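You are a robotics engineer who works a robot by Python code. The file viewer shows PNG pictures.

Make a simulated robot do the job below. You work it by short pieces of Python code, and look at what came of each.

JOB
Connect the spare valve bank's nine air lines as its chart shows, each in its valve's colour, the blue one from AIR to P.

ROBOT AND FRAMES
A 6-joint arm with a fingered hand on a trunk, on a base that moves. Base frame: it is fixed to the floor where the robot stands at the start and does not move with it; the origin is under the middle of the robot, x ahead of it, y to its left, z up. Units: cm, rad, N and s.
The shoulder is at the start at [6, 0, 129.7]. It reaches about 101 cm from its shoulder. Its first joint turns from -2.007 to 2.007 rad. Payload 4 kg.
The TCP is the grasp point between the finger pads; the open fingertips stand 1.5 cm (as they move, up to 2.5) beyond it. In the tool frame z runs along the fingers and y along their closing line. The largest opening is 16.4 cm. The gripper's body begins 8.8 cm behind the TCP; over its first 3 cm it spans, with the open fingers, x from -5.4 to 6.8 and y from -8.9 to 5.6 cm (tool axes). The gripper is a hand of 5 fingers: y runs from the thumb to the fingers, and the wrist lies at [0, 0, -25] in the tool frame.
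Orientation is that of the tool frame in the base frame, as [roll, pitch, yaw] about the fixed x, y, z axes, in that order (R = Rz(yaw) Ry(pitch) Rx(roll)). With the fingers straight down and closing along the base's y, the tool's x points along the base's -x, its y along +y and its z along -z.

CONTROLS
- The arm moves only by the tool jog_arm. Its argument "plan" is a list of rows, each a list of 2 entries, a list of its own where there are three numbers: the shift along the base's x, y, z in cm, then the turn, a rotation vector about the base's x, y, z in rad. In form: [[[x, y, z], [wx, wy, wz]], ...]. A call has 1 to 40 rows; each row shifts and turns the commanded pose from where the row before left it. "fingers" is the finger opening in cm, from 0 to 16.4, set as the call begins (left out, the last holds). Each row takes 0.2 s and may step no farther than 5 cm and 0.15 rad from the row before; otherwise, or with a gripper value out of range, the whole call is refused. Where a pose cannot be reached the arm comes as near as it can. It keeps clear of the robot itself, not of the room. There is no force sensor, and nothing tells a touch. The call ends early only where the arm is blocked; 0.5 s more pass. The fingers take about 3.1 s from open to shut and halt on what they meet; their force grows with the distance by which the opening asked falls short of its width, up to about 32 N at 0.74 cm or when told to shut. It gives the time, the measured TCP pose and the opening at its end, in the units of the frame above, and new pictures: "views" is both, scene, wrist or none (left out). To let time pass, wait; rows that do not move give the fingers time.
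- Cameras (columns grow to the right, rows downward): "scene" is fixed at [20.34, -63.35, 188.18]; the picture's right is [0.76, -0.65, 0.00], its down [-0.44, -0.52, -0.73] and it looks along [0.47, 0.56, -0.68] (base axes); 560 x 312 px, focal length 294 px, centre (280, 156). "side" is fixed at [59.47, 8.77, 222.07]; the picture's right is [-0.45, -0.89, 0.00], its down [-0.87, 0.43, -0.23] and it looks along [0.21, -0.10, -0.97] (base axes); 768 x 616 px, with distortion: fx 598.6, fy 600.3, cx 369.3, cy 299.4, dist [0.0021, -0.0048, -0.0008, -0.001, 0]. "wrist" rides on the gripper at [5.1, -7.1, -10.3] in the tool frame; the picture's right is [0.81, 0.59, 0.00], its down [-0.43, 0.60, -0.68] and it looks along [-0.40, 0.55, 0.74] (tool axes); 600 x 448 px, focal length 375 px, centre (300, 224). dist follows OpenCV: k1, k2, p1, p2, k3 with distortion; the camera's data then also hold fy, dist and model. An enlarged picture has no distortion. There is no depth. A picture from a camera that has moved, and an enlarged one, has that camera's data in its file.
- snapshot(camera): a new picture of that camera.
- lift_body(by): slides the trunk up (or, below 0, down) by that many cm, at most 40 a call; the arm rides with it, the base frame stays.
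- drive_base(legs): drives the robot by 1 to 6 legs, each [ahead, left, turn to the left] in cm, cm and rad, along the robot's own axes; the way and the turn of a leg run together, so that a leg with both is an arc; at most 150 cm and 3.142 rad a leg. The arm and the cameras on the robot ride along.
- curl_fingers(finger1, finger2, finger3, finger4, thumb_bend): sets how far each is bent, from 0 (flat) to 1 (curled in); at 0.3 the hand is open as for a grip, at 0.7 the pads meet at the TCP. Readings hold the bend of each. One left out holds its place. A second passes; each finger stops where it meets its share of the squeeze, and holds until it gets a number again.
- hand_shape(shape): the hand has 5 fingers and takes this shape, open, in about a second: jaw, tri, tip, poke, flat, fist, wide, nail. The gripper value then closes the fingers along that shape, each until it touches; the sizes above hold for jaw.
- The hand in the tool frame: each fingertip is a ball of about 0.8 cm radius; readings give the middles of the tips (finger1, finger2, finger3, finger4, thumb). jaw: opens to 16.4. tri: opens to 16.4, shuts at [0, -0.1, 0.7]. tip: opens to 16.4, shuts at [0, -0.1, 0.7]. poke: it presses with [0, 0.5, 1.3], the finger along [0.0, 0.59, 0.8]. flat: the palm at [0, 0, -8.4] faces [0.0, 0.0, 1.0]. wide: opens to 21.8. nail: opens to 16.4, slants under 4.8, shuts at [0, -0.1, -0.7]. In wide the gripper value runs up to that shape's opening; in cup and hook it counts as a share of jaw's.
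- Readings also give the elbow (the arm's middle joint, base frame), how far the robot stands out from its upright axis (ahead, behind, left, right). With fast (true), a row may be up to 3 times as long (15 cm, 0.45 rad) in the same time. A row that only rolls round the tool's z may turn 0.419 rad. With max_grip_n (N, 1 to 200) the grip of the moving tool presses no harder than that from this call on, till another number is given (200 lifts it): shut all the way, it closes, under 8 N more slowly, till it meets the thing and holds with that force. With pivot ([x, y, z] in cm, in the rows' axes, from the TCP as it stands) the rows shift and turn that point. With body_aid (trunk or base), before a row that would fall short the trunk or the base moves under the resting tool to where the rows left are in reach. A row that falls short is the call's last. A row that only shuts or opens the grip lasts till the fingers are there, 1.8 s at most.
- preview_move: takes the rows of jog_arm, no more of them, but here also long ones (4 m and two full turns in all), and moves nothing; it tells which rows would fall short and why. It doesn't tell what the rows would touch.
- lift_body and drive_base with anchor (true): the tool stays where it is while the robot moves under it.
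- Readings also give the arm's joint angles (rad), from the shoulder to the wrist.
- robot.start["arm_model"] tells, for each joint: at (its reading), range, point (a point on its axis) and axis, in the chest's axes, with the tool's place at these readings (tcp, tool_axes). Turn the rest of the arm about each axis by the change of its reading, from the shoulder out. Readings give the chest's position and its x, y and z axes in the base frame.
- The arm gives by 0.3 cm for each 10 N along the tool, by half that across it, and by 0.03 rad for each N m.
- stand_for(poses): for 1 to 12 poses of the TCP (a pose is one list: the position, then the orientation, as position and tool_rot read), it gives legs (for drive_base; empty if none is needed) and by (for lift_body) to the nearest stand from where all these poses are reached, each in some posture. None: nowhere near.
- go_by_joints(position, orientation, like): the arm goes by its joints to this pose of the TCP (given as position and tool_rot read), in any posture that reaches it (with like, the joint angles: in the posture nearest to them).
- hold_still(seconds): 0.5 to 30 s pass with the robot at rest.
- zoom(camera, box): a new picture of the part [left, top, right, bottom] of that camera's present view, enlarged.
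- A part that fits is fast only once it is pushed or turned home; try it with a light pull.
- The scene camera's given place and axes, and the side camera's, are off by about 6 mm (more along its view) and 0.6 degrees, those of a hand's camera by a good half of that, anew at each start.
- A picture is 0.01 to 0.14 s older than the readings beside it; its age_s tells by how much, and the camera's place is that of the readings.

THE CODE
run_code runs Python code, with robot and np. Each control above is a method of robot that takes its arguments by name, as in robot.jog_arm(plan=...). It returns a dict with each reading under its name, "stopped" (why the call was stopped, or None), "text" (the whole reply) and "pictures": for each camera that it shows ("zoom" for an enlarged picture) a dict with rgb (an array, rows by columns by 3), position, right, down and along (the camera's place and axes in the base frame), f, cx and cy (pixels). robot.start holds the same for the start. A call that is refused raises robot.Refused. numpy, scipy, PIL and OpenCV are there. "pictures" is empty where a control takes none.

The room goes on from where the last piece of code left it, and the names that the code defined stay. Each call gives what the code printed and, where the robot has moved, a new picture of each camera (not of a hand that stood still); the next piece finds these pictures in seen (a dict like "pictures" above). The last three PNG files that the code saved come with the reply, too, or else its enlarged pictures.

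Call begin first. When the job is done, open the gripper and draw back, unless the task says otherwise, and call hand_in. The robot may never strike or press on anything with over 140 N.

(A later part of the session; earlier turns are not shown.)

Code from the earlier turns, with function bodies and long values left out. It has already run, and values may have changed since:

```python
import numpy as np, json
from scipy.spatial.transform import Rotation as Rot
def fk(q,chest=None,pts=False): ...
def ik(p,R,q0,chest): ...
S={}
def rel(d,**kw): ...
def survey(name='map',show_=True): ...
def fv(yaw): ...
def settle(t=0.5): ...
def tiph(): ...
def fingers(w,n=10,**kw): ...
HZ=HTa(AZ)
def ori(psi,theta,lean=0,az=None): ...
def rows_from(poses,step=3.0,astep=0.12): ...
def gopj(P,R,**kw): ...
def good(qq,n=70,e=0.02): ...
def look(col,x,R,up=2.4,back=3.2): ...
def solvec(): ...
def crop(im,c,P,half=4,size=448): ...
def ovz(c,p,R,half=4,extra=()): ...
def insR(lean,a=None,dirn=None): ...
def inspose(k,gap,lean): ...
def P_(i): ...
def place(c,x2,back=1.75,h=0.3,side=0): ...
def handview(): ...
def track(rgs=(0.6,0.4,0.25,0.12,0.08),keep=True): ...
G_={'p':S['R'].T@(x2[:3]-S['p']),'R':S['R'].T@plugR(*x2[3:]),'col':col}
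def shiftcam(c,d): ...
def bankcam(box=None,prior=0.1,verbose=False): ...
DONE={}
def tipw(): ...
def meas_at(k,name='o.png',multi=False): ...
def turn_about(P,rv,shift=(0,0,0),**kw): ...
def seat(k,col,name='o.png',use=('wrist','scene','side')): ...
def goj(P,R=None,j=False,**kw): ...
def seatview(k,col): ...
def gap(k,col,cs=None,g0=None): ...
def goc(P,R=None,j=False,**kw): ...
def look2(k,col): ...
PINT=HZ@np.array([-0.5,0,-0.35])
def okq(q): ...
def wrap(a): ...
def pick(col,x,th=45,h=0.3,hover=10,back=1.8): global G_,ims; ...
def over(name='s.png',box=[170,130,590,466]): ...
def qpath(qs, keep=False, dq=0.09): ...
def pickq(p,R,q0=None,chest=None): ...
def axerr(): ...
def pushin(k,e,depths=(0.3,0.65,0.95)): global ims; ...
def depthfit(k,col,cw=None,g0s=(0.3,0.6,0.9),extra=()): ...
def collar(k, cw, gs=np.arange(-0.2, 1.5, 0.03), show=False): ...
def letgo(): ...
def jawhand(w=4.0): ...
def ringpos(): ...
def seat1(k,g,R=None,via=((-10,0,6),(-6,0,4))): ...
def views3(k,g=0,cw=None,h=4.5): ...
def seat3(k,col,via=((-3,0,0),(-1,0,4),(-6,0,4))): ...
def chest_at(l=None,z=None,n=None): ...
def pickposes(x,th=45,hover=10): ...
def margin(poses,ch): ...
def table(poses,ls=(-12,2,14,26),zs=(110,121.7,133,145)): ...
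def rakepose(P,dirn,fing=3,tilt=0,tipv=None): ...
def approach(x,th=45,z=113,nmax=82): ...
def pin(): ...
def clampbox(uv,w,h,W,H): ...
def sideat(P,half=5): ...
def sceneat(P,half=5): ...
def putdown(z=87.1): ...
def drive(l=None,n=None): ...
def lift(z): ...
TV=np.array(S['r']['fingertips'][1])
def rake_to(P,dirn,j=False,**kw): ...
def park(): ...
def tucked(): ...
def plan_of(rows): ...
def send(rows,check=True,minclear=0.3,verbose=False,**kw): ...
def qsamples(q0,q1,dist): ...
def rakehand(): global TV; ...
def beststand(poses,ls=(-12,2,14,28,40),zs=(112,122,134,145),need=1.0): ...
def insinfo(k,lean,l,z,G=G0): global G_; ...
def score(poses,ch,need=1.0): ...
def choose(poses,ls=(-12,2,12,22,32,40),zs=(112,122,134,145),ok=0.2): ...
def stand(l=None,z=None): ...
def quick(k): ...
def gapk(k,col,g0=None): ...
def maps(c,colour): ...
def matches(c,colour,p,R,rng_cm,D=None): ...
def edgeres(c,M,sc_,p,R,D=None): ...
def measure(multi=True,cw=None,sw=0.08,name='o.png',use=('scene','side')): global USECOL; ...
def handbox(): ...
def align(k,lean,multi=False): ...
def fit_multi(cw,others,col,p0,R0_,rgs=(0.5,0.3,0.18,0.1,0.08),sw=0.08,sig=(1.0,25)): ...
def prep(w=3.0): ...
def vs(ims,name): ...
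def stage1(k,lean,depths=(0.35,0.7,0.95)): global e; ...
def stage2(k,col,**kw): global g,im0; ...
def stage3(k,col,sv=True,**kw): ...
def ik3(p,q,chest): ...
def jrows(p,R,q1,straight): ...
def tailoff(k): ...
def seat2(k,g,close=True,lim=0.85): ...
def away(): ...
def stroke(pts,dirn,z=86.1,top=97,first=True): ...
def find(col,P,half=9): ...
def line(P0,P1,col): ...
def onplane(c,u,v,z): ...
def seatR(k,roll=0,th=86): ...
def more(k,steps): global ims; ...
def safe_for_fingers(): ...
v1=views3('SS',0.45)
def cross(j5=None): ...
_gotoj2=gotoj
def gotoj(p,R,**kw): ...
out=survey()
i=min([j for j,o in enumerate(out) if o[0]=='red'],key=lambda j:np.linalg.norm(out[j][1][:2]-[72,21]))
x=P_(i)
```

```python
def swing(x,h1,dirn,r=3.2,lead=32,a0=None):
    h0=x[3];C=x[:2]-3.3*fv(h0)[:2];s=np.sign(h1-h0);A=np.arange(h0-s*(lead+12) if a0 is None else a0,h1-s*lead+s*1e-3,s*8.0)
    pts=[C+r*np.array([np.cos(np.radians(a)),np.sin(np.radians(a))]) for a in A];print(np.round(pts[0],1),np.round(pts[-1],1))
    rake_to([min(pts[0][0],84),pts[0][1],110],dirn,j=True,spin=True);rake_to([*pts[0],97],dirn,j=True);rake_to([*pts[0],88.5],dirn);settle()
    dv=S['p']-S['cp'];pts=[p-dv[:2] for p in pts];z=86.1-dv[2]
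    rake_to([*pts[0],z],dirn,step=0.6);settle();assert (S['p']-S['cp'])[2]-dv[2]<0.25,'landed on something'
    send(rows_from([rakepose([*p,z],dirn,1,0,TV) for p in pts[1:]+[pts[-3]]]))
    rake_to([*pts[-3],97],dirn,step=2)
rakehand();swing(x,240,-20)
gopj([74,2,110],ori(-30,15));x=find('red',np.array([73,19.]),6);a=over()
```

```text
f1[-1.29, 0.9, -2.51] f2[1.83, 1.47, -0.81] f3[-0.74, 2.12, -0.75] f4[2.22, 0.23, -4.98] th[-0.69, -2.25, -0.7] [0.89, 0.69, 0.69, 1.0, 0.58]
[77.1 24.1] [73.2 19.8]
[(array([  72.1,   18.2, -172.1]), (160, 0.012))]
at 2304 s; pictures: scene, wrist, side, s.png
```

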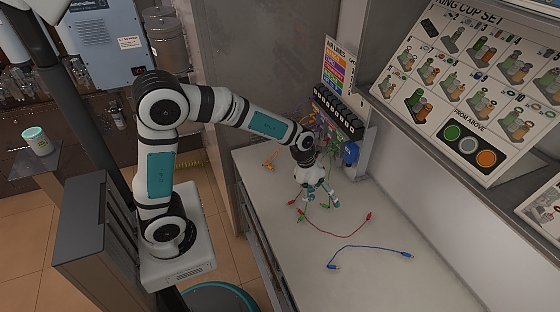

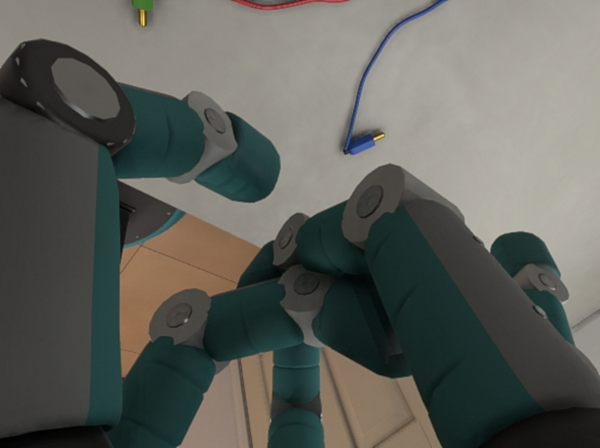

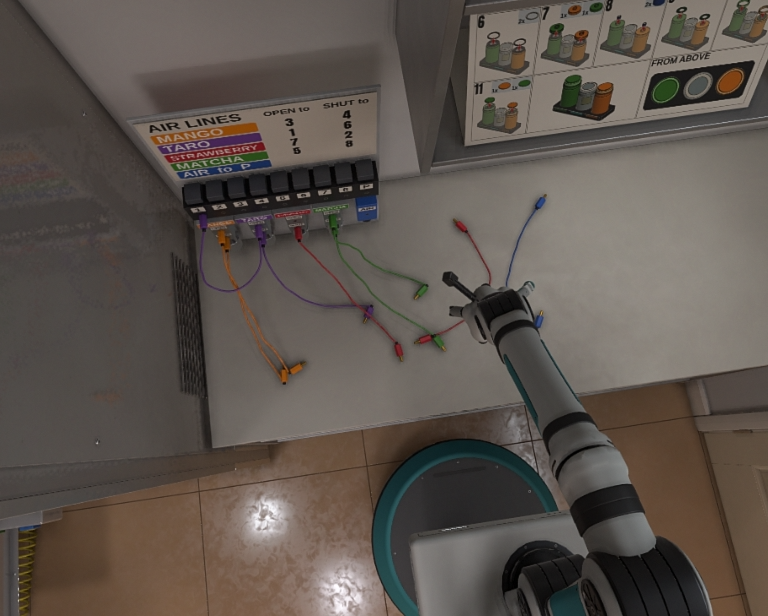

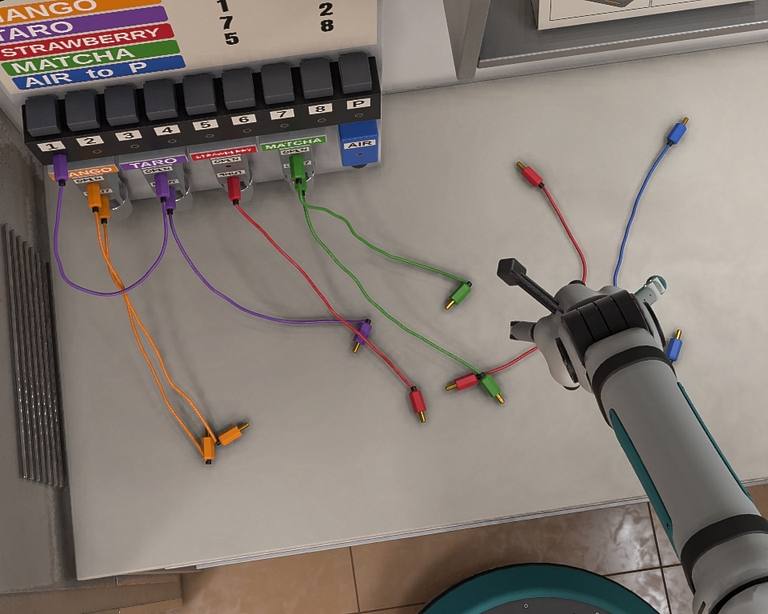

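```python
import inspect
names=[k for k,v in globals().items() if callable(v) and getattr(v,'__module__',None)==globals().get('__name__') ]
print(names)
print(DONE, x)
im=sideat if False else None
p=robot.snapshot(camera='side')
from PIL import Image
Image.fromarray(p['pictures']['side']['rgb']).save('cur.png')
```

```text
['ray', 'proj', 'tri', 'onz', 'zoom', 'show', 'Rz', 'toB', 'toW', 'curl', 'pf', 'snapw', 'grid', 'fk', 'ik', 'oriB', 'upd', 'sync', 'camB', 'boxd', 'envd', 'clear', 'path', 'simulate', 'send', 'goto', 'rel', 'snap', 'projN', 'rect', 'tipsclear', 'lookpose', 'camR', 'templ', 'findhole', 'layout', 'res2', 'fixcam', 'wsnap', 'gop', 'pinchpos', 'tuck', 'zoomat', 'plugpts', 'plugR', 'maps', 'hull', 'inpoly', 'samp', 'matches', 'edgeres', 'overlay', 'un', 'detect', 'fit_table', 'park', 'corr', 'fsnap', 'survey', 'fv', 'settle', 'tips', 'tiph', 'setgrip', 'locate', 'HTa', 'ori', 'fingers', 'prep', 'tipt', 'fit_free', 'toolcam', 'handview', 'sceneat', 'track', 'allik', 'lowtip', 'rows_from', 'gotoj', 'gopj', 'lv', 'place_thumb', 'good', 'look', 'solvec', 'sideat', 'crop', 'ovz', 'handbox', 'insR', 'inspose', 'P_', 'place', 'shiftcam', 'fit_multi', 'measure', 'bankcam', 'tipw', 'meas_at', 'turn_about', 'quick', 'seat', 'goj', 'seatview', 'gap', 'goc', 'look2', 'okq', 'wrap', 'tucked', 'pick', 'over', 'qpath', 'pickq', 'jrows', 'axerr', 'align', 'pushin', 'depthfit', 'collar', 'letgo', 'jawhand', 'ringpos', 'seat1', 'views3', 'seat2', 'seat3', 'chest_at', 'pickposes', 'margin', 'table', 'rakepose', 'approach', 'pin', 'clampbox', 'putdown', 'drive', 'lift', 'rake_to', 'plan_of', 'qsamples', 'rakehand', 'beststand', 'insinfo', 'score', 'choose', 'stand', 'gapk', 'safe_for_fingers', '_maps0', 'stage2', '_gotoj1', 'find', '_prep0', 'stage1', 'vs', 'stage3', 'ik3',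 'tailoff', 'away', 'stroke', 'line', 'onplane', 'seatR', 'more', 'cross', '_gotoj2', 'swing']
{'GS': 'green', 'GO': 'green', 'MS': 'orange', 'MO': 'orange', 'TS': 'purple', 'TO': 'purple', '1': 'purple', 'SS': 'red'} [  72.119   18.19    85.6   -172.112    0.031   -0.554]
at 2304 s; pictures: cur.png
```

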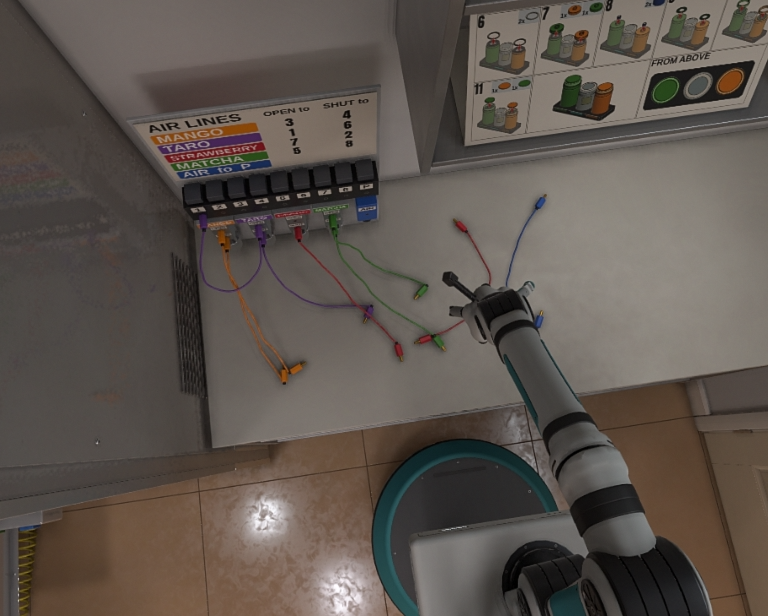

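```python
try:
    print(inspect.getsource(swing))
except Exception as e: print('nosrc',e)
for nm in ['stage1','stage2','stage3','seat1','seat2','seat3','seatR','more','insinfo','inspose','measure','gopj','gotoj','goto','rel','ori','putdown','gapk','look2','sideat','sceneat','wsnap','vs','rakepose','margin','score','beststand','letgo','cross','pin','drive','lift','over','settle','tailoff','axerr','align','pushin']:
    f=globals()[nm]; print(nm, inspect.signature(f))
out=survey()
for i,o in enumerate(out): print(i,o)
```

```text
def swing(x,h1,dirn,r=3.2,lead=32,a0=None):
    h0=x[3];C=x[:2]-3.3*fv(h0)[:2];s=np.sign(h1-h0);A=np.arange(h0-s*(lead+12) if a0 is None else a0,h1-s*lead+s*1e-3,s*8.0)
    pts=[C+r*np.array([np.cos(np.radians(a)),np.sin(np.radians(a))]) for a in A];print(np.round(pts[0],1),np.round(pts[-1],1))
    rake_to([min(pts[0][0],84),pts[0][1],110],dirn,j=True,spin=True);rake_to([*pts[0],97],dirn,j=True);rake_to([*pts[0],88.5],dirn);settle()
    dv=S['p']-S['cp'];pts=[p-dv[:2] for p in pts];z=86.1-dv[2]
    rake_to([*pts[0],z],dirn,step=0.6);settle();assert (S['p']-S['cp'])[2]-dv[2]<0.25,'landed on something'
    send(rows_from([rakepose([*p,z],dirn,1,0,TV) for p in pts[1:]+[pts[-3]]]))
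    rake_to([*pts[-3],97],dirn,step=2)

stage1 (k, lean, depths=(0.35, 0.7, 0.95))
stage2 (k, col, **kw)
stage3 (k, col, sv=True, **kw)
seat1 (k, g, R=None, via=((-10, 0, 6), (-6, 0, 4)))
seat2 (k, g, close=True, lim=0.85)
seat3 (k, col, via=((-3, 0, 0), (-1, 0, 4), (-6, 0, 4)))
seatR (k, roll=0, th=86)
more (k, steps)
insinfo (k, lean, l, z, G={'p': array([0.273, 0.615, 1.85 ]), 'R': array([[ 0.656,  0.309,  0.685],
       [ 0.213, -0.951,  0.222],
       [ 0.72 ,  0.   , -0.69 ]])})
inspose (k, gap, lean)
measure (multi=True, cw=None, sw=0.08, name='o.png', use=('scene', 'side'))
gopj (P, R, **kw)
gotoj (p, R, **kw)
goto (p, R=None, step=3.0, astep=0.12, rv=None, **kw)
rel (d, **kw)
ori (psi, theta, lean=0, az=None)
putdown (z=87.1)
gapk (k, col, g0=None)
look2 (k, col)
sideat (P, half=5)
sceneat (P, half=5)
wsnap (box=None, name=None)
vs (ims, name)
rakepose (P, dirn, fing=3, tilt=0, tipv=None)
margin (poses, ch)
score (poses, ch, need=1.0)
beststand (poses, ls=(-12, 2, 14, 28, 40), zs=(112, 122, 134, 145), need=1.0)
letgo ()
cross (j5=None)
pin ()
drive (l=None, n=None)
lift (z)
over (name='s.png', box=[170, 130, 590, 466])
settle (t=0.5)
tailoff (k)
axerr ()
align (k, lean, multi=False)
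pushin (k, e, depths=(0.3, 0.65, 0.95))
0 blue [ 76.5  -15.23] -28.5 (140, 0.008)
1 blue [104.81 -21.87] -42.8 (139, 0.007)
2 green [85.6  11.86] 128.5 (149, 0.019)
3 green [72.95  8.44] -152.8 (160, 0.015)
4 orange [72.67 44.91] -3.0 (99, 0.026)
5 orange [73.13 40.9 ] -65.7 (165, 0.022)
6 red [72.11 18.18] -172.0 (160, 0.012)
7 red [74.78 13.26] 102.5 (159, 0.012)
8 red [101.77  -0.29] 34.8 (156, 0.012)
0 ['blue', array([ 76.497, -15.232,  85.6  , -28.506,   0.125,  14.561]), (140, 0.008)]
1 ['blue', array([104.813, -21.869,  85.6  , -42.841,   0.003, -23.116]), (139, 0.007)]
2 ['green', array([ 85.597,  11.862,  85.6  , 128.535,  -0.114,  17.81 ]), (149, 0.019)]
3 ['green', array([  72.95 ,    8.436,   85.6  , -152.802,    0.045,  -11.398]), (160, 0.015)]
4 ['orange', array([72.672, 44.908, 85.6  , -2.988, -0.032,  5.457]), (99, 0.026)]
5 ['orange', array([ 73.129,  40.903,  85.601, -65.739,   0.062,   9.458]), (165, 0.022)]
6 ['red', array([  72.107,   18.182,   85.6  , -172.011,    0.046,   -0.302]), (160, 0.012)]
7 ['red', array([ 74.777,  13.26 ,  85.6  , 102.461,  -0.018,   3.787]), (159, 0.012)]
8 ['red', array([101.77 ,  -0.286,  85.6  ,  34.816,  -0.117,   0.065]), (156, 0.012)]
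at 2304 s; pictures: map.png
```

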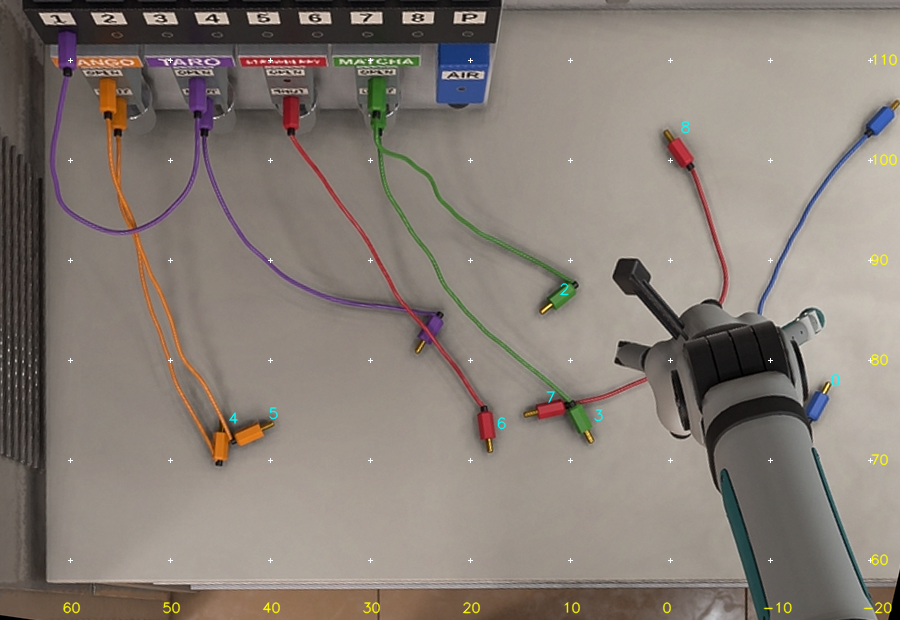

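```python
v=S['cR']@TV;print('dirn now',np.degrees(np.arctan2(v[1],v[0])),S['q'],S['chest'][0])
pts=[(76.3,16.2),(75.3,21),(73.0,29.5)]
for d in (-30,0,30,60):
    ps=[rakepose([*p,z],d,1,0,TV) for p in (pts[0],pts[-1]) for z in (86.1,110)]
    m=margin(ps,S['chest']);print(d,round(m[0],2),None if m[1] is None else m[1].round(2),m[2])
```

```text
dirn now -66.10276102184098 [-0.08   0.141  0.     2.108 -0.227  0.689  2.025] [ 20.564   1.589 122.02 ]
-30 0.42 [-0.69  0.31  0.    1.84  0.    0.99  1.85] (np.float64(7.07997494286995), 'palm', 'table')
0 0.44 [-0.34  0.13  0.    2.08  0.    0.94  0.97] (np.float64(7.0800119369808785), 'palm', 'table')
30 0.44 [-0.23  0.13  0.    2.08  0.    0.93  0.34] (np.float64(7.08001186630116), 'palm', 'table')
60 0.46 [-0.44  0.21  0.    1.97  0.    0.96  0.03] (np.float64(7.080121762273504), 'palm', 'table')
at 2304 s; pictures: none, as the robot has not moved
```

```python
stroke(pts,0)
rake_to([72,5,110],0,j=True)
out=survey()
```

```text
0 blue [ 76.5  -15.23] -28.8 (145, 0.01)
1 blue [104.81 -21.87] -42.8 (139, 0.006)
2 green [85.6  11.86] 128.5 (149, 0.019)
3 green [72.95  8.43] -152.8 (160, 0.015)
4 orange [72.67 44.91] -2.9 (99, 0.027)
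5 orange [73.13 40.9 ] -65.7 (166, 0.023)
6 purple [81.91 24.63] 147.9 (148, 0.014)
7 red [71.18 27.33] -104.3 (162, 0.014)
8 red [74.78 13.26] 102.4 (159, 0.011)
9 red [101.77  -0.29] 34.8 (156, 0.011)
at 2319 s; pictures: scene, wrist, side, map.png
```

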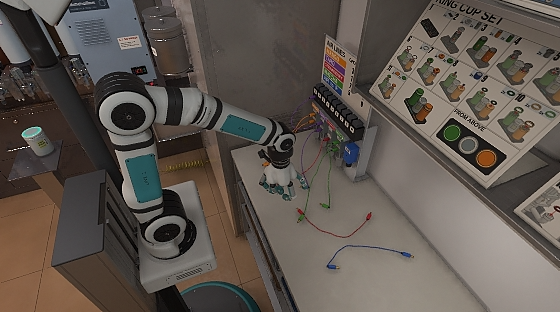

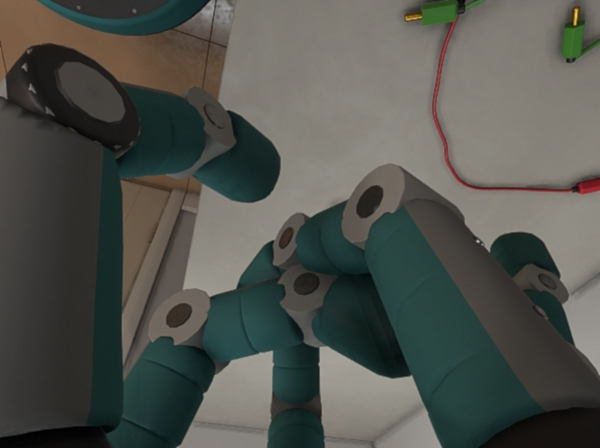

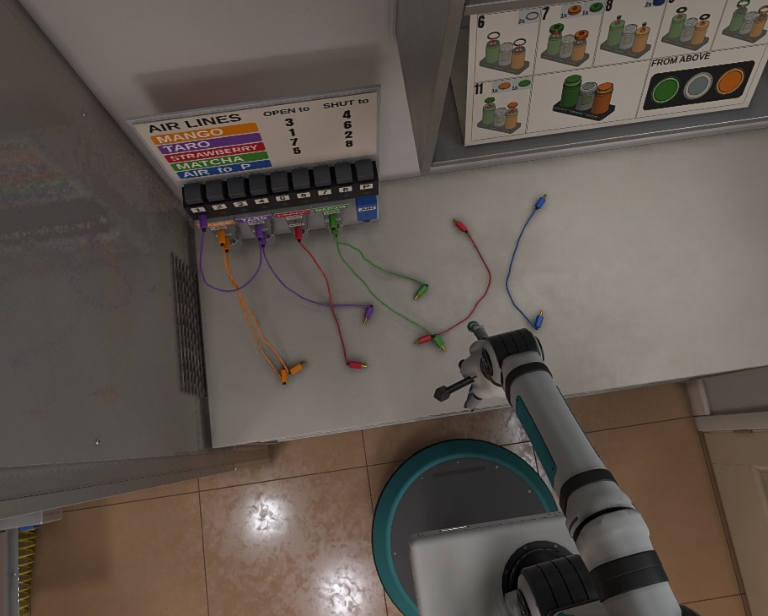

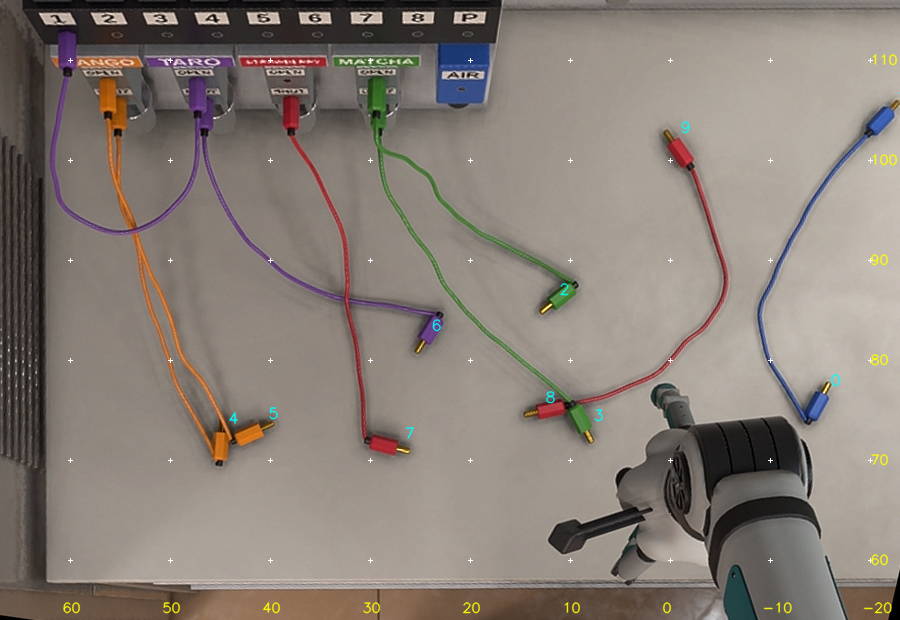

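```python
x=P_(7)
swing(x,-145,0)
rake_to([72,5,110],0,j=True)
x=find('red',x[:2])
print(choose(pickposes(x)))
for l,z in ((32,122),(32,134),(40,134),(40,122),(22,122)):
    print(l,z,round(score(pickposes(x),chest_at(l,z)),2),insinfo('2',35,l,z))
over()
```

```text
[73.6 27.7] [71.  27.5]
[(array([  69.5,   27.9, -128.4]), (160, 0.009))]
((np.float64(0.19893427137697767), 40, 134), np.float64(-0.32))
32 122 0.12 (np.float64(0.31), np.float64(0.52), np.float64(4.2), np.float64(0.4), np.float64(5.0))
32 134 0.24 (np.float64(0.4), np.float64(0.34), np.float64(4.2), np.float64(0.2), np.float64(5.0))
40 134 0.31 (np.float64(0.48), np.float64(0.5), np.float64(4.2), np.float64(0.17), np.float64(5.0))
40 122 0.19 (np.float64(0.42), np.float64(0.5), np.float64(4.2), np.float64(0.31), np.float64(5.0))
22 122 0.01 (np.float64(0.17), np.float64(0.37), np.float64(4.2), np.float64(0.41), np.float64(5.0))
at 2332 s; pictures: scene, wrist, side, s.png
```

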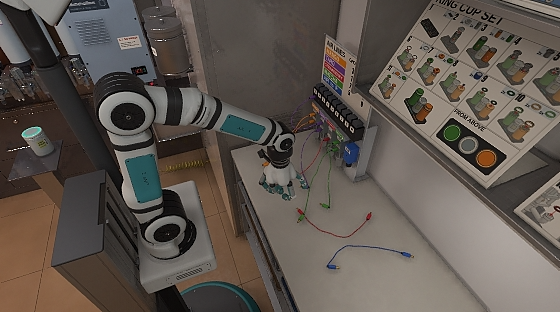

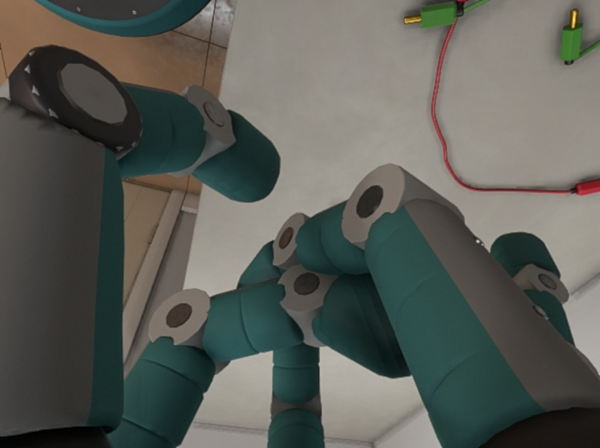

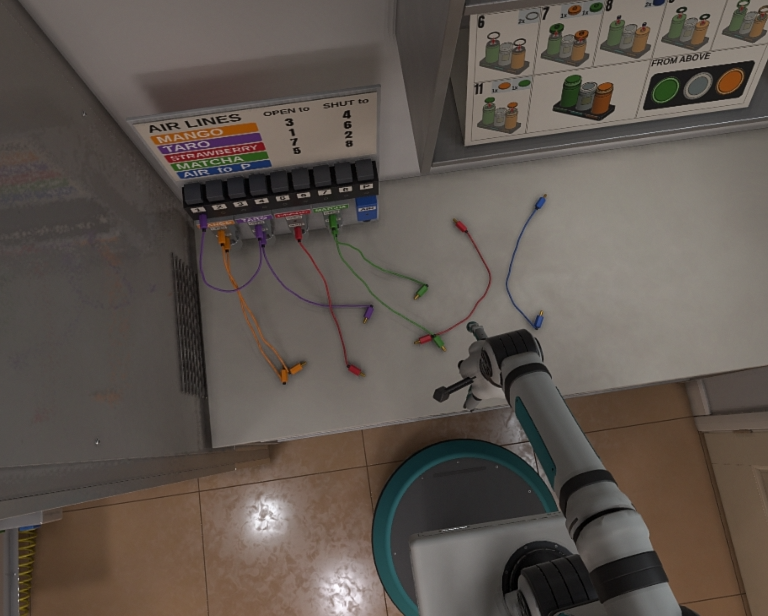

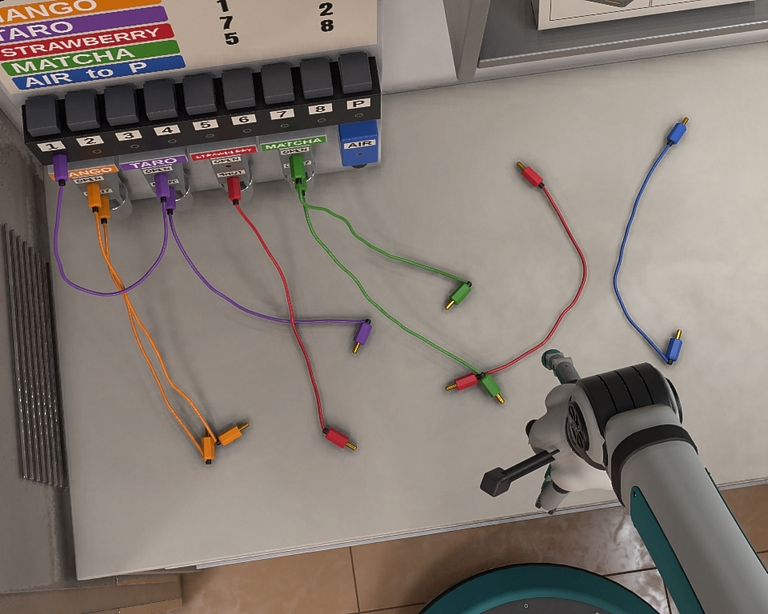

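```python
gopj([70,-3,108],ori(-60,30,5),spin=True)
stand(40,134)
prep(3.0)
approach(x,z=104)
print(S['q'],S['chest'][0]);over()
```

```text
joint path, off the line by 17.7 max n 81 min z 108
Traceback (most recent call last):
  File "code178", line 22, in gotoj
    cross();return _gotoj2(p,R,**kw)
    ~~~~~^^
  File "code178", line 8, in cross
    w[1]=s*0.12;leg(w)
                ~~~^^^
  File "code178", line 5, in leg
    p,R=fk(q1,S['chest']);rows,poses,dv=jrows(p,R,q1,False);send(rows)
                                                            ~~~~^^^^^^
  File "code111", line 6, in send
    raise RuntimeError('plan refused: '+str({k:s[k] for k in('q','err','jump','clear','j6')}))
RuntimeError: plan refused: {'q': array([-0.09 , -0.314,  0.   ,  2.566,  0.001,  0.124,  0.72 ]), 'err': np.float64(0.32127245932380605), 'jump': np.float64(0.1001453511004063), 'clear': (np.float64(22.84917867873672), 'wrist', 'shelf'), 'j6': np.float64(0.12370963550442533)}
at 2332 s; pictures: scene, wrist, side
```

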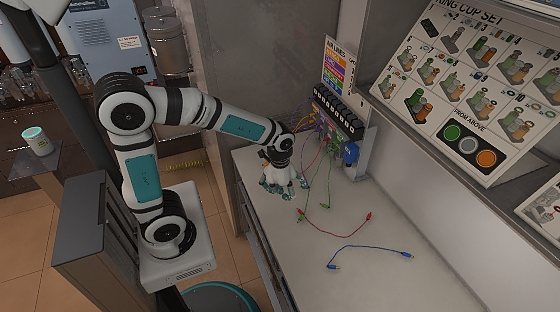

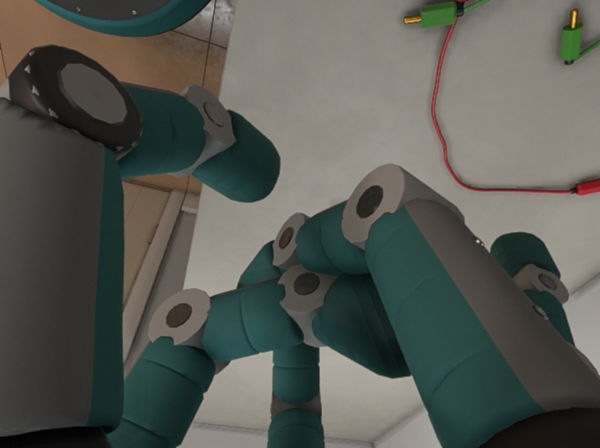

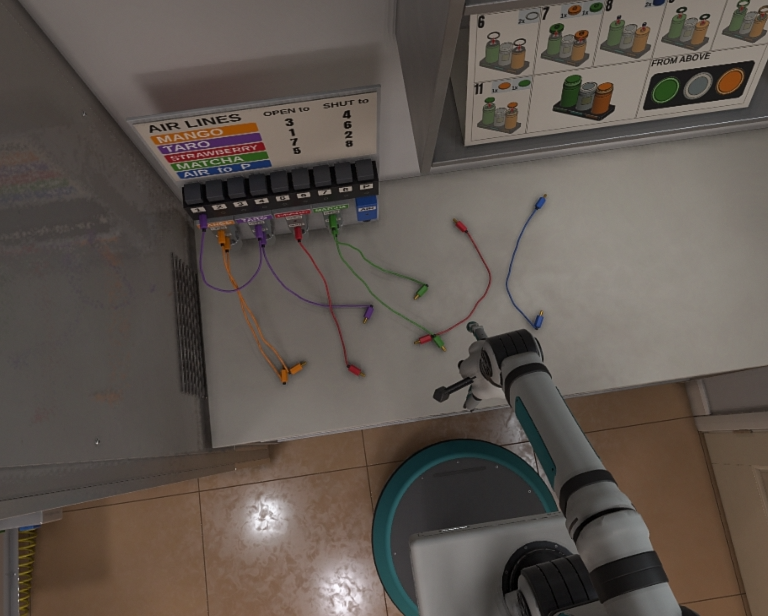

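```python
rel([6,-12,-3])
stand(40,134)
prep(3.0)
print(S['q'],S['cp'])
R=ori(x[3]+4,45,5);P=x[:3]-3.8*fv(x[3]);P[2]=104
print(pickq(P-R@PINT,R))
approach(x,z=104)
print(S['q'],S['chest'][0]);over()
```

```text
at [ 69.05  -6.26 107.6 ] dev [ 0.08  0.76 -0.08] [-0.    -0.     0.002] q [0.18 0.18 0.   2.11 0.   0.86 0.44] None
chest [ 20.55   1.56 133.79] None
chest [ 20.58  40.96 133.93] 0.2 None
f1[-1.18, 0.91, -2.48] f2[1.73, 1.42, -0.72] f3[-0.63, 2.21, -0.88] f4[2.06, 0.06, -4.98] th[-0.74, -2.14, -0.73] [0.89, 0.68, 0.69, 1.0, 0.58]
[0.185 0.169 0.    2.108 0.    0.864 0.445] [ 68.829  33.205 119.67 ]
[-0.087  0.861  0.     1.723  2.457 -1.175  0.889]
[-0.086  0.859  0.     1.726  2.456 -1.173  0.887] [ 20.74   41.032 133.88 ]
at 2363 s; pictures: scene, wrist, side, s.png
```

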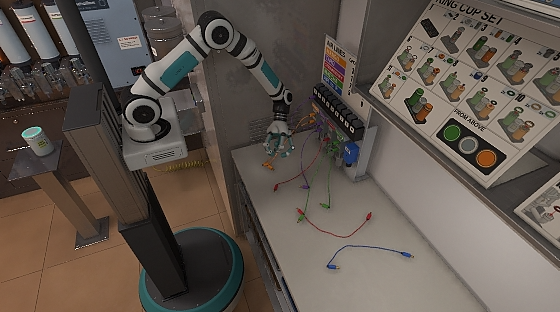

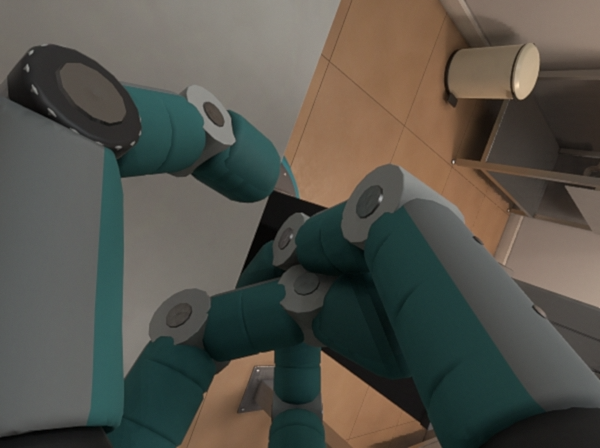

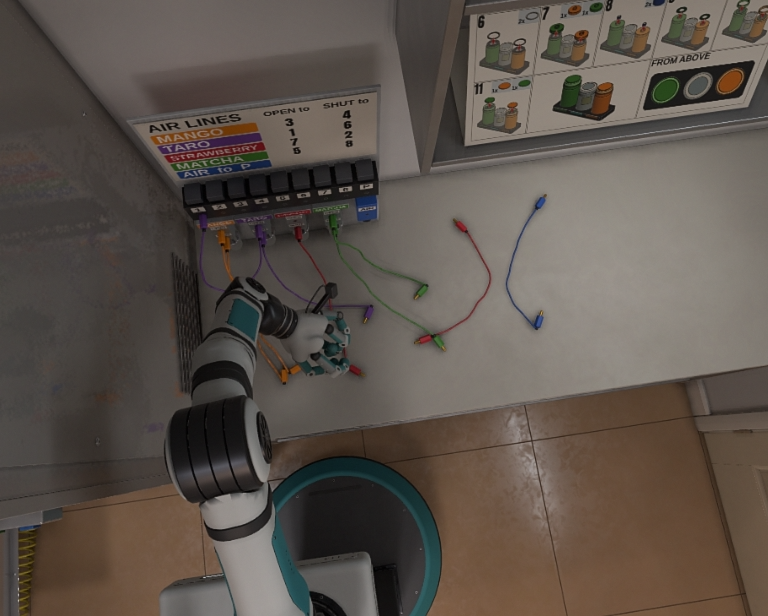

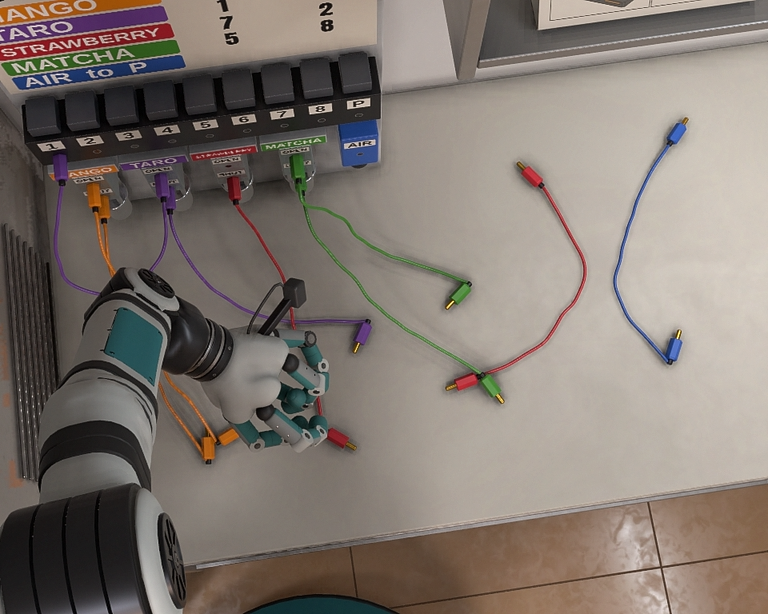

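```python
pick('red',x)
```

```text
look [  69.5    27.89   85.77 -128.4     0.68    0.81] (118, 0.006)
down [-0.01 -0.07 -0.12] f1[-1.29, 0.92, -2.89] f2[1.73, 1.42, -0.72] f3[-0.63, 2.21, -0.88] f4[2.17, 0.06, -5.21] th[-0.74, -2.14, -0.73]
closed f1[-1.21, 0.9, -2.82] f2[1.06, 0.75, -0.24] f3[-0.34, 1.55, 0.06] f4[2.17, 0.06, -5.21] th[-0.19, -0.81, 0.11]
lifted f1[-1.21, 0.9, -2.82] f2[0.85, 0.65, -0.16] f3[-0.54, 1.68, 0.2] f4[2.17, 0.06, -5.21] th[-0.13, -0.57, 0.05]
measure: face [68.85 27.82 89.82] axis [-0.587 -0.808 -0.059] | hand [0.42 0.75 2.03] [0.66 0.04 0.75] alpha 42 [89, 80, 103] [ 0.03  0.1  -0.01]
at 2377 s; pictures: scene, wrist, side, look.png, o.png
```

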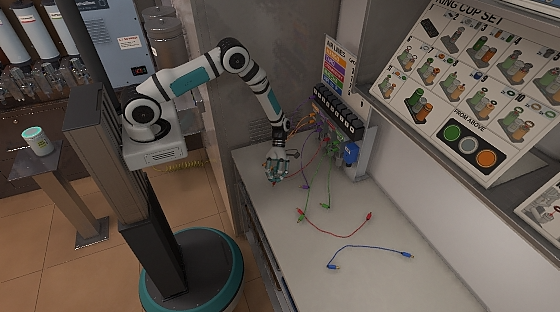

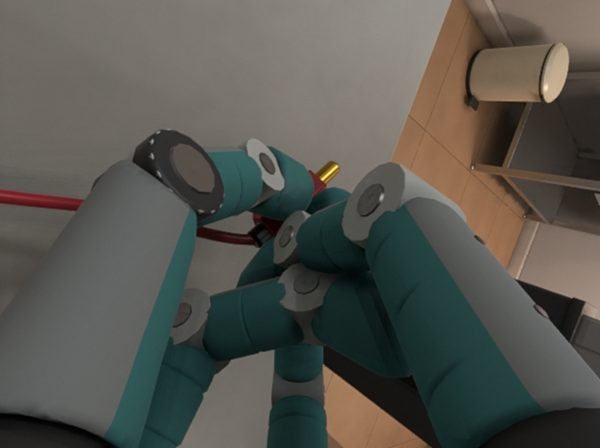

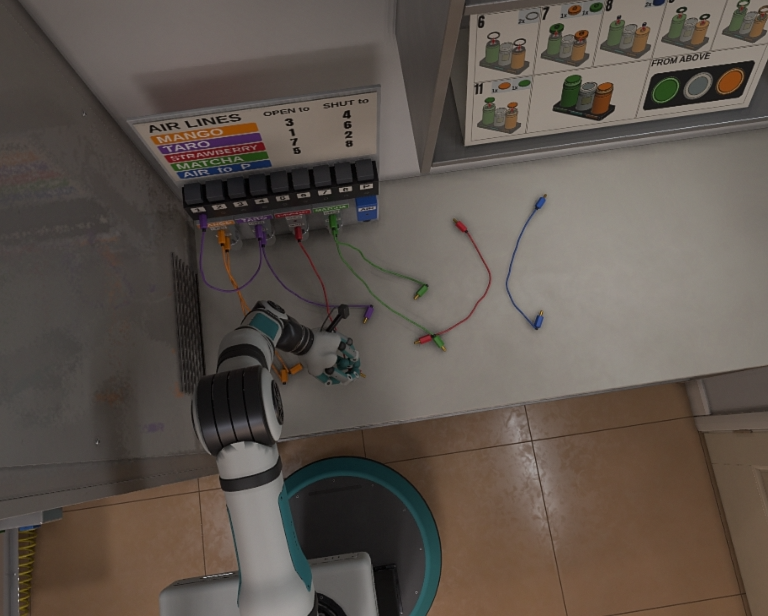

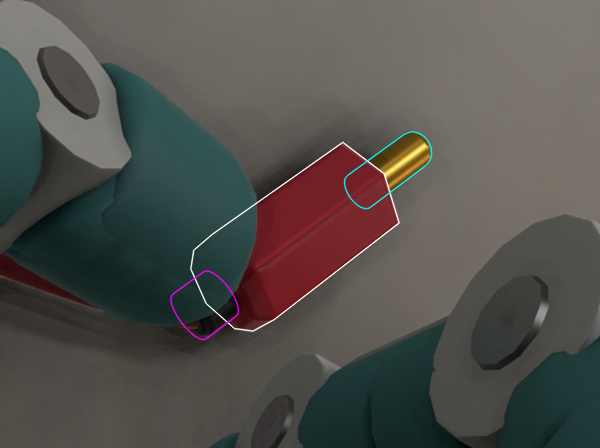

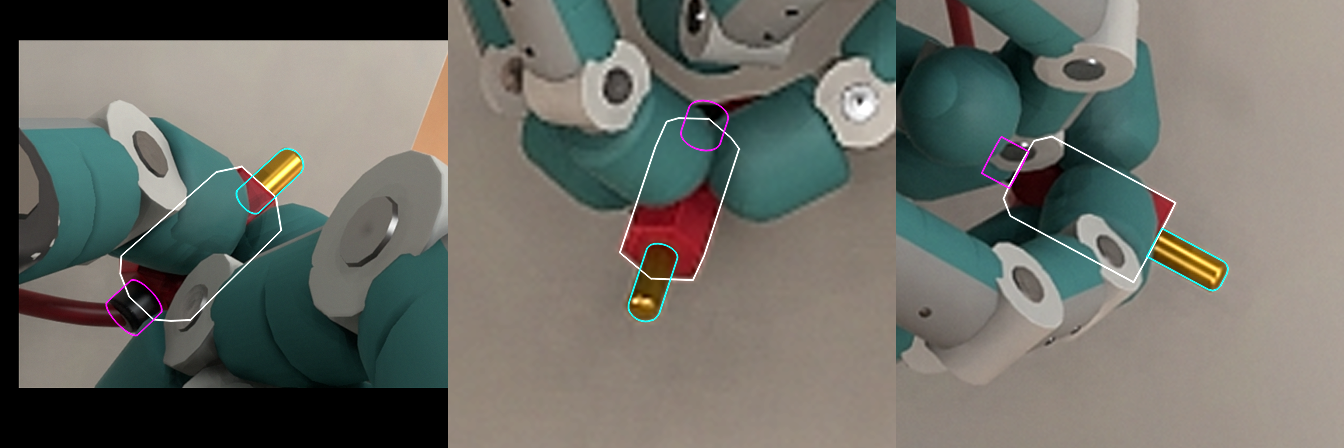

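```python
print([insinfo('2',ln,41,134,G_) for ln in (25,30,35,40)])
gopj([76,30,100],ori(-110,45,5));print(S['q'])
gopj([81,32,110],ori(-75,45,10));print(S['q'])
gopj([86,39,116],ori(-35,45,20));print(S['q'])
p_,R_=inspose('2',9,35);gotoj(p_+[0,-3,2],R_);settle();measure();print(S['q'],tiph());over()
```

```text
[(np.float64(0.35), np.float64(0.33), np.float64(4.7), np.float64(0.16), np.float64(5.0)), (np.float64(0.43), np.float64(0.43), np.float64(4.7), np.float64(0.16), np.float64(5.0)), (np.float64(0.5), np.float64(0.47), np.float64(4.7), np.float64(0.16), np.float64(5.0)), (np.float64(0.58), np.float64(0.47), np.float64(4.6), np.float64(0.16), np.float64(5.0))]
[-0.098  0.953  0.     1.679  2.279 -1.058  0.827]
[-0.14   0.623  0.     1.991  1.812 -0.791  0.756]
[-0.061  0.398  0.     2.183  0.813 -0.36   1.187]
measure: face [ 90.53  46.53 114.4 ] axis [ 0.997 -0.004  0.083] | hand [0.35 1.05 2.45] [ 0.72 -0.01  0.7 ] alpha 46 [96, 7, 62] [-0.01  0.11  0.03]
[ 0.099  0.496  0.     2.135  2.227  0.611 -0.703] f1[-1.21, 0.9, -2.82] f2[0.84, 0.56, -0.09] f3[-0.54, 1.68, 0.2] f4[2.17, 0.06, -5.21] th[-0.24, -0.52, 0.09]
at 2387 s; pictures: scene, wrist, side, o.png, s.png
```

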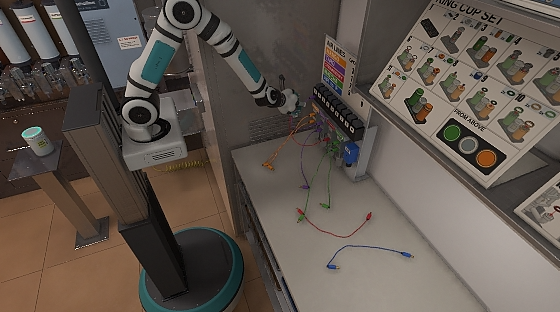

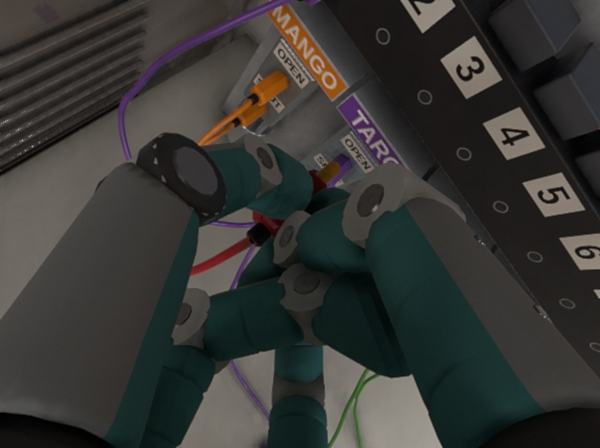

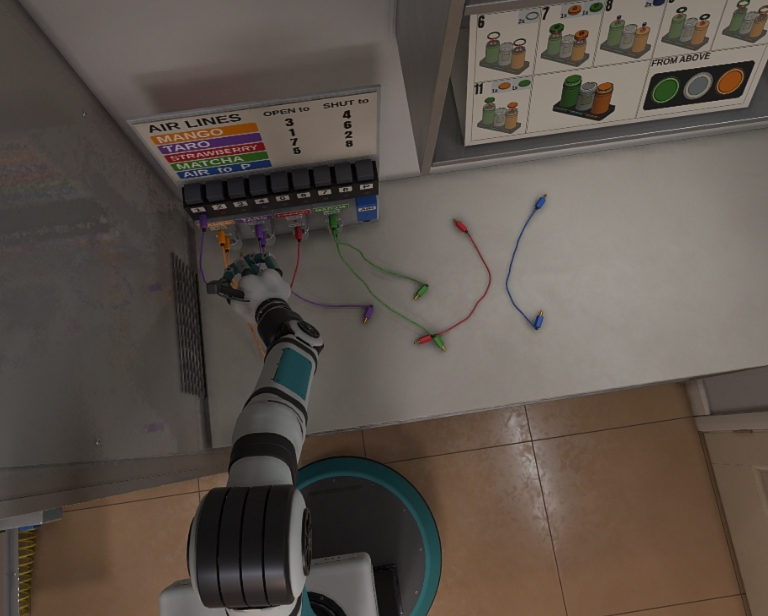

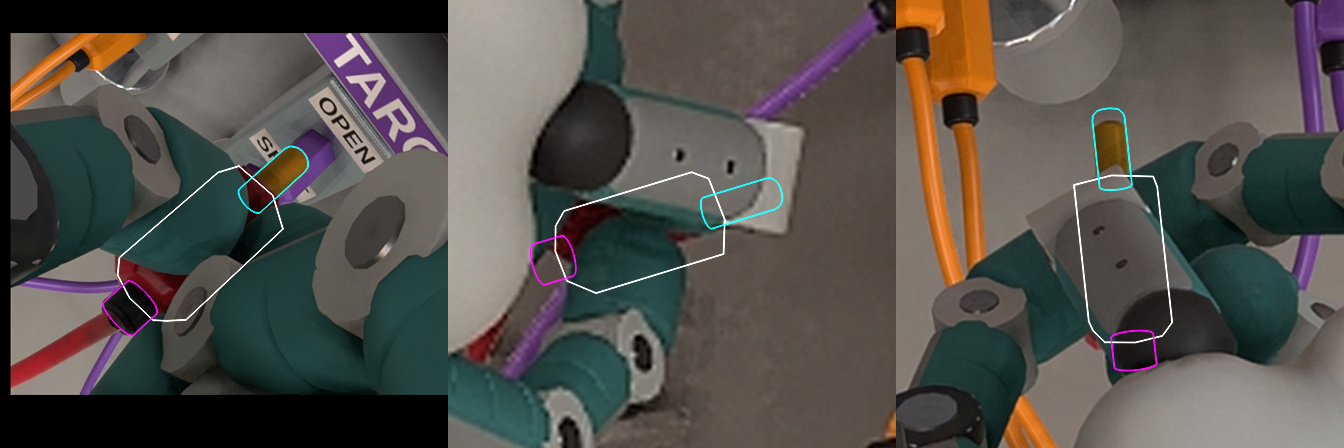

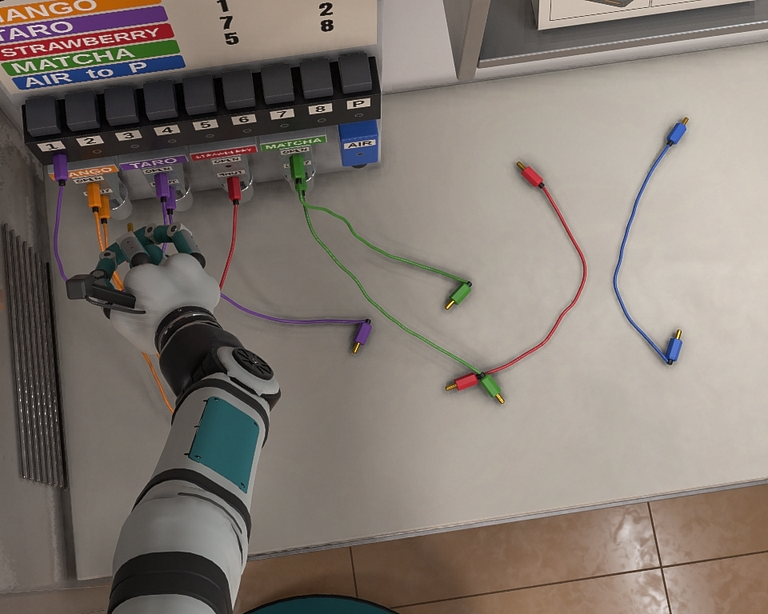

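```python
G_['p']=HZ@np.array([0.42,0.75,2.03])
p_,R_=inspose('2',6,30);gotoj(p_+[0,0,0.5],R_);settle();measure();print(S['q'],tiph())
```

```text
measure: face [ 93.72  49.24 113.13] axis [ 1.    -0.009 -0.013] | hand [0.38 0.98 2.34] [0.71 0.01 0.7 ] alpha 45 [94, 8, 2] [ 0.06 -0.11  0.04]
[ 0.012  0.555  0.     1.995  2.135  0.445 -0.541] f1[-1.21, 0.9, -2.82] f2[0.84, 0.56, -0.09] f3[-0.54, 1.68, 0.2] f4[2.17, 0.06, -5.21] th[-0.24, -0.52, 0.09]
at 2389 s; pictures: scene, wrist, side, o.png
```

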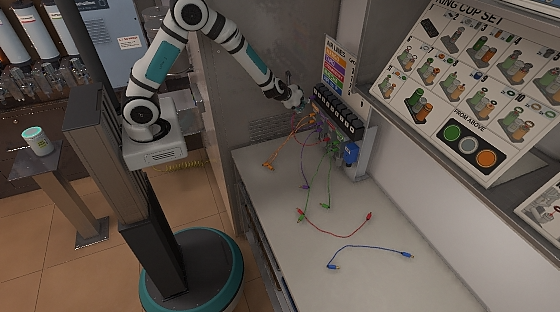

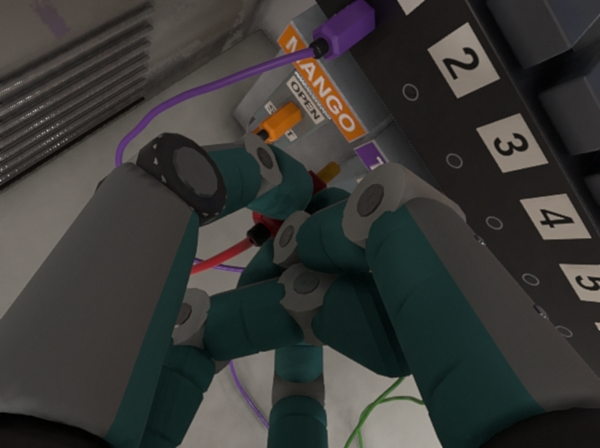

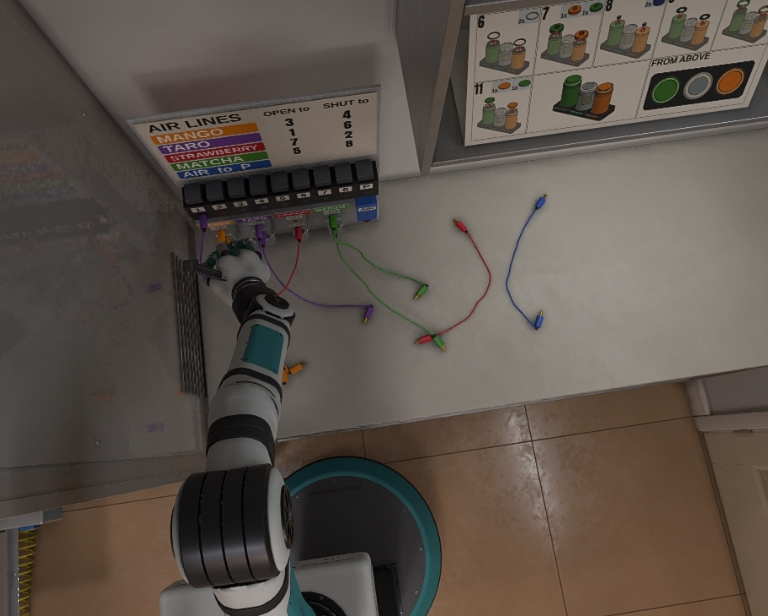

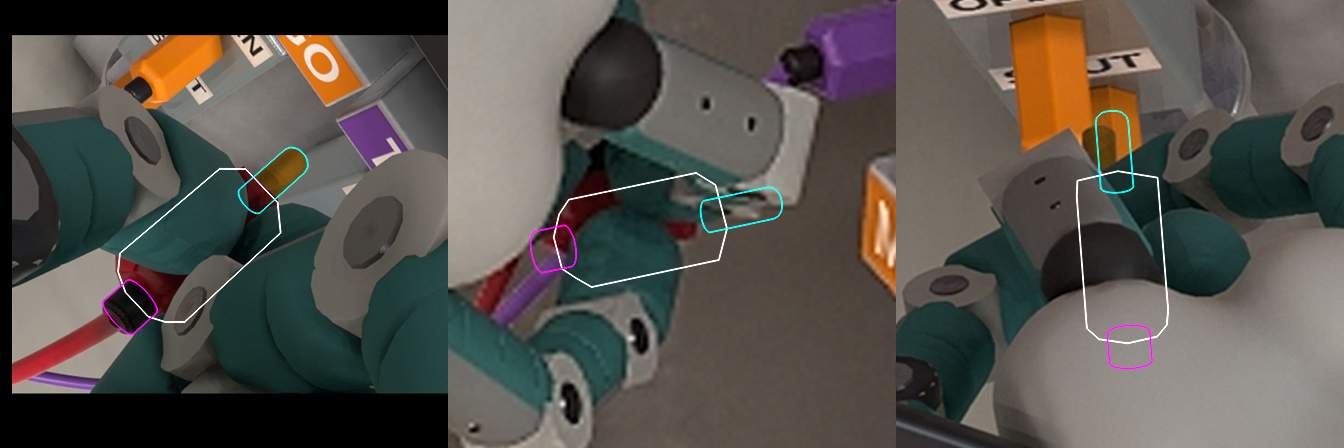

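```python
src=inspect.getsource(fit_multi)
src=src.replace("x[6:]/sw*1.5])","x[6:]/sw*1.5,[0 if G_.get('dep') is None else (np.linalg.norm(p-x[6:]-1.4*R[:,0]-cw['position'])-G_['dep'])/0.003]])")
exec(src)
def lockdepth():
    cw=G_['cw'];G_['dep']=float(np.linalg.norm(cw['tp']+cw['tR']@(G_['p']-1.4*G_['R'][:,0])-cw['position']));print('dep',G_['dep'])
G_['p']=HZ@np.array([0.42,0.75,2.03])
p_,R_=inspose('2',10,8);R_=Rz3(-15)@R_ if 'Rz3' in globals() else Rot.from_euler('z',-15,degrees=True).as_matrix()@R_
gotoj(p_+[0,-4,2],R_);settle();measure();print(S['q'],tiph())
```

```text
measure: face [ 89.1   45.08 114.88] axis [ 0.955 -0.289 -0.058] | hand [0.45 0.72 1.94] [0.67 0.05 0.74] alpha 42 [87, 59, 21] [-0.07  0.01 -0.04]
[-0.159  0.412  0.     2.119  0.904 -0.251  0.75 ] f1[-1.21, 0.9, -2.82] f2[0.84, 0.56, -0.09] f3[-0.54, 1.68, 0.2] f4[2.17, 0.06, -5.21] th[-0.24, -0.52, 0.09]
at 2393 s; pictures: scene, wrist, side, o.png
```

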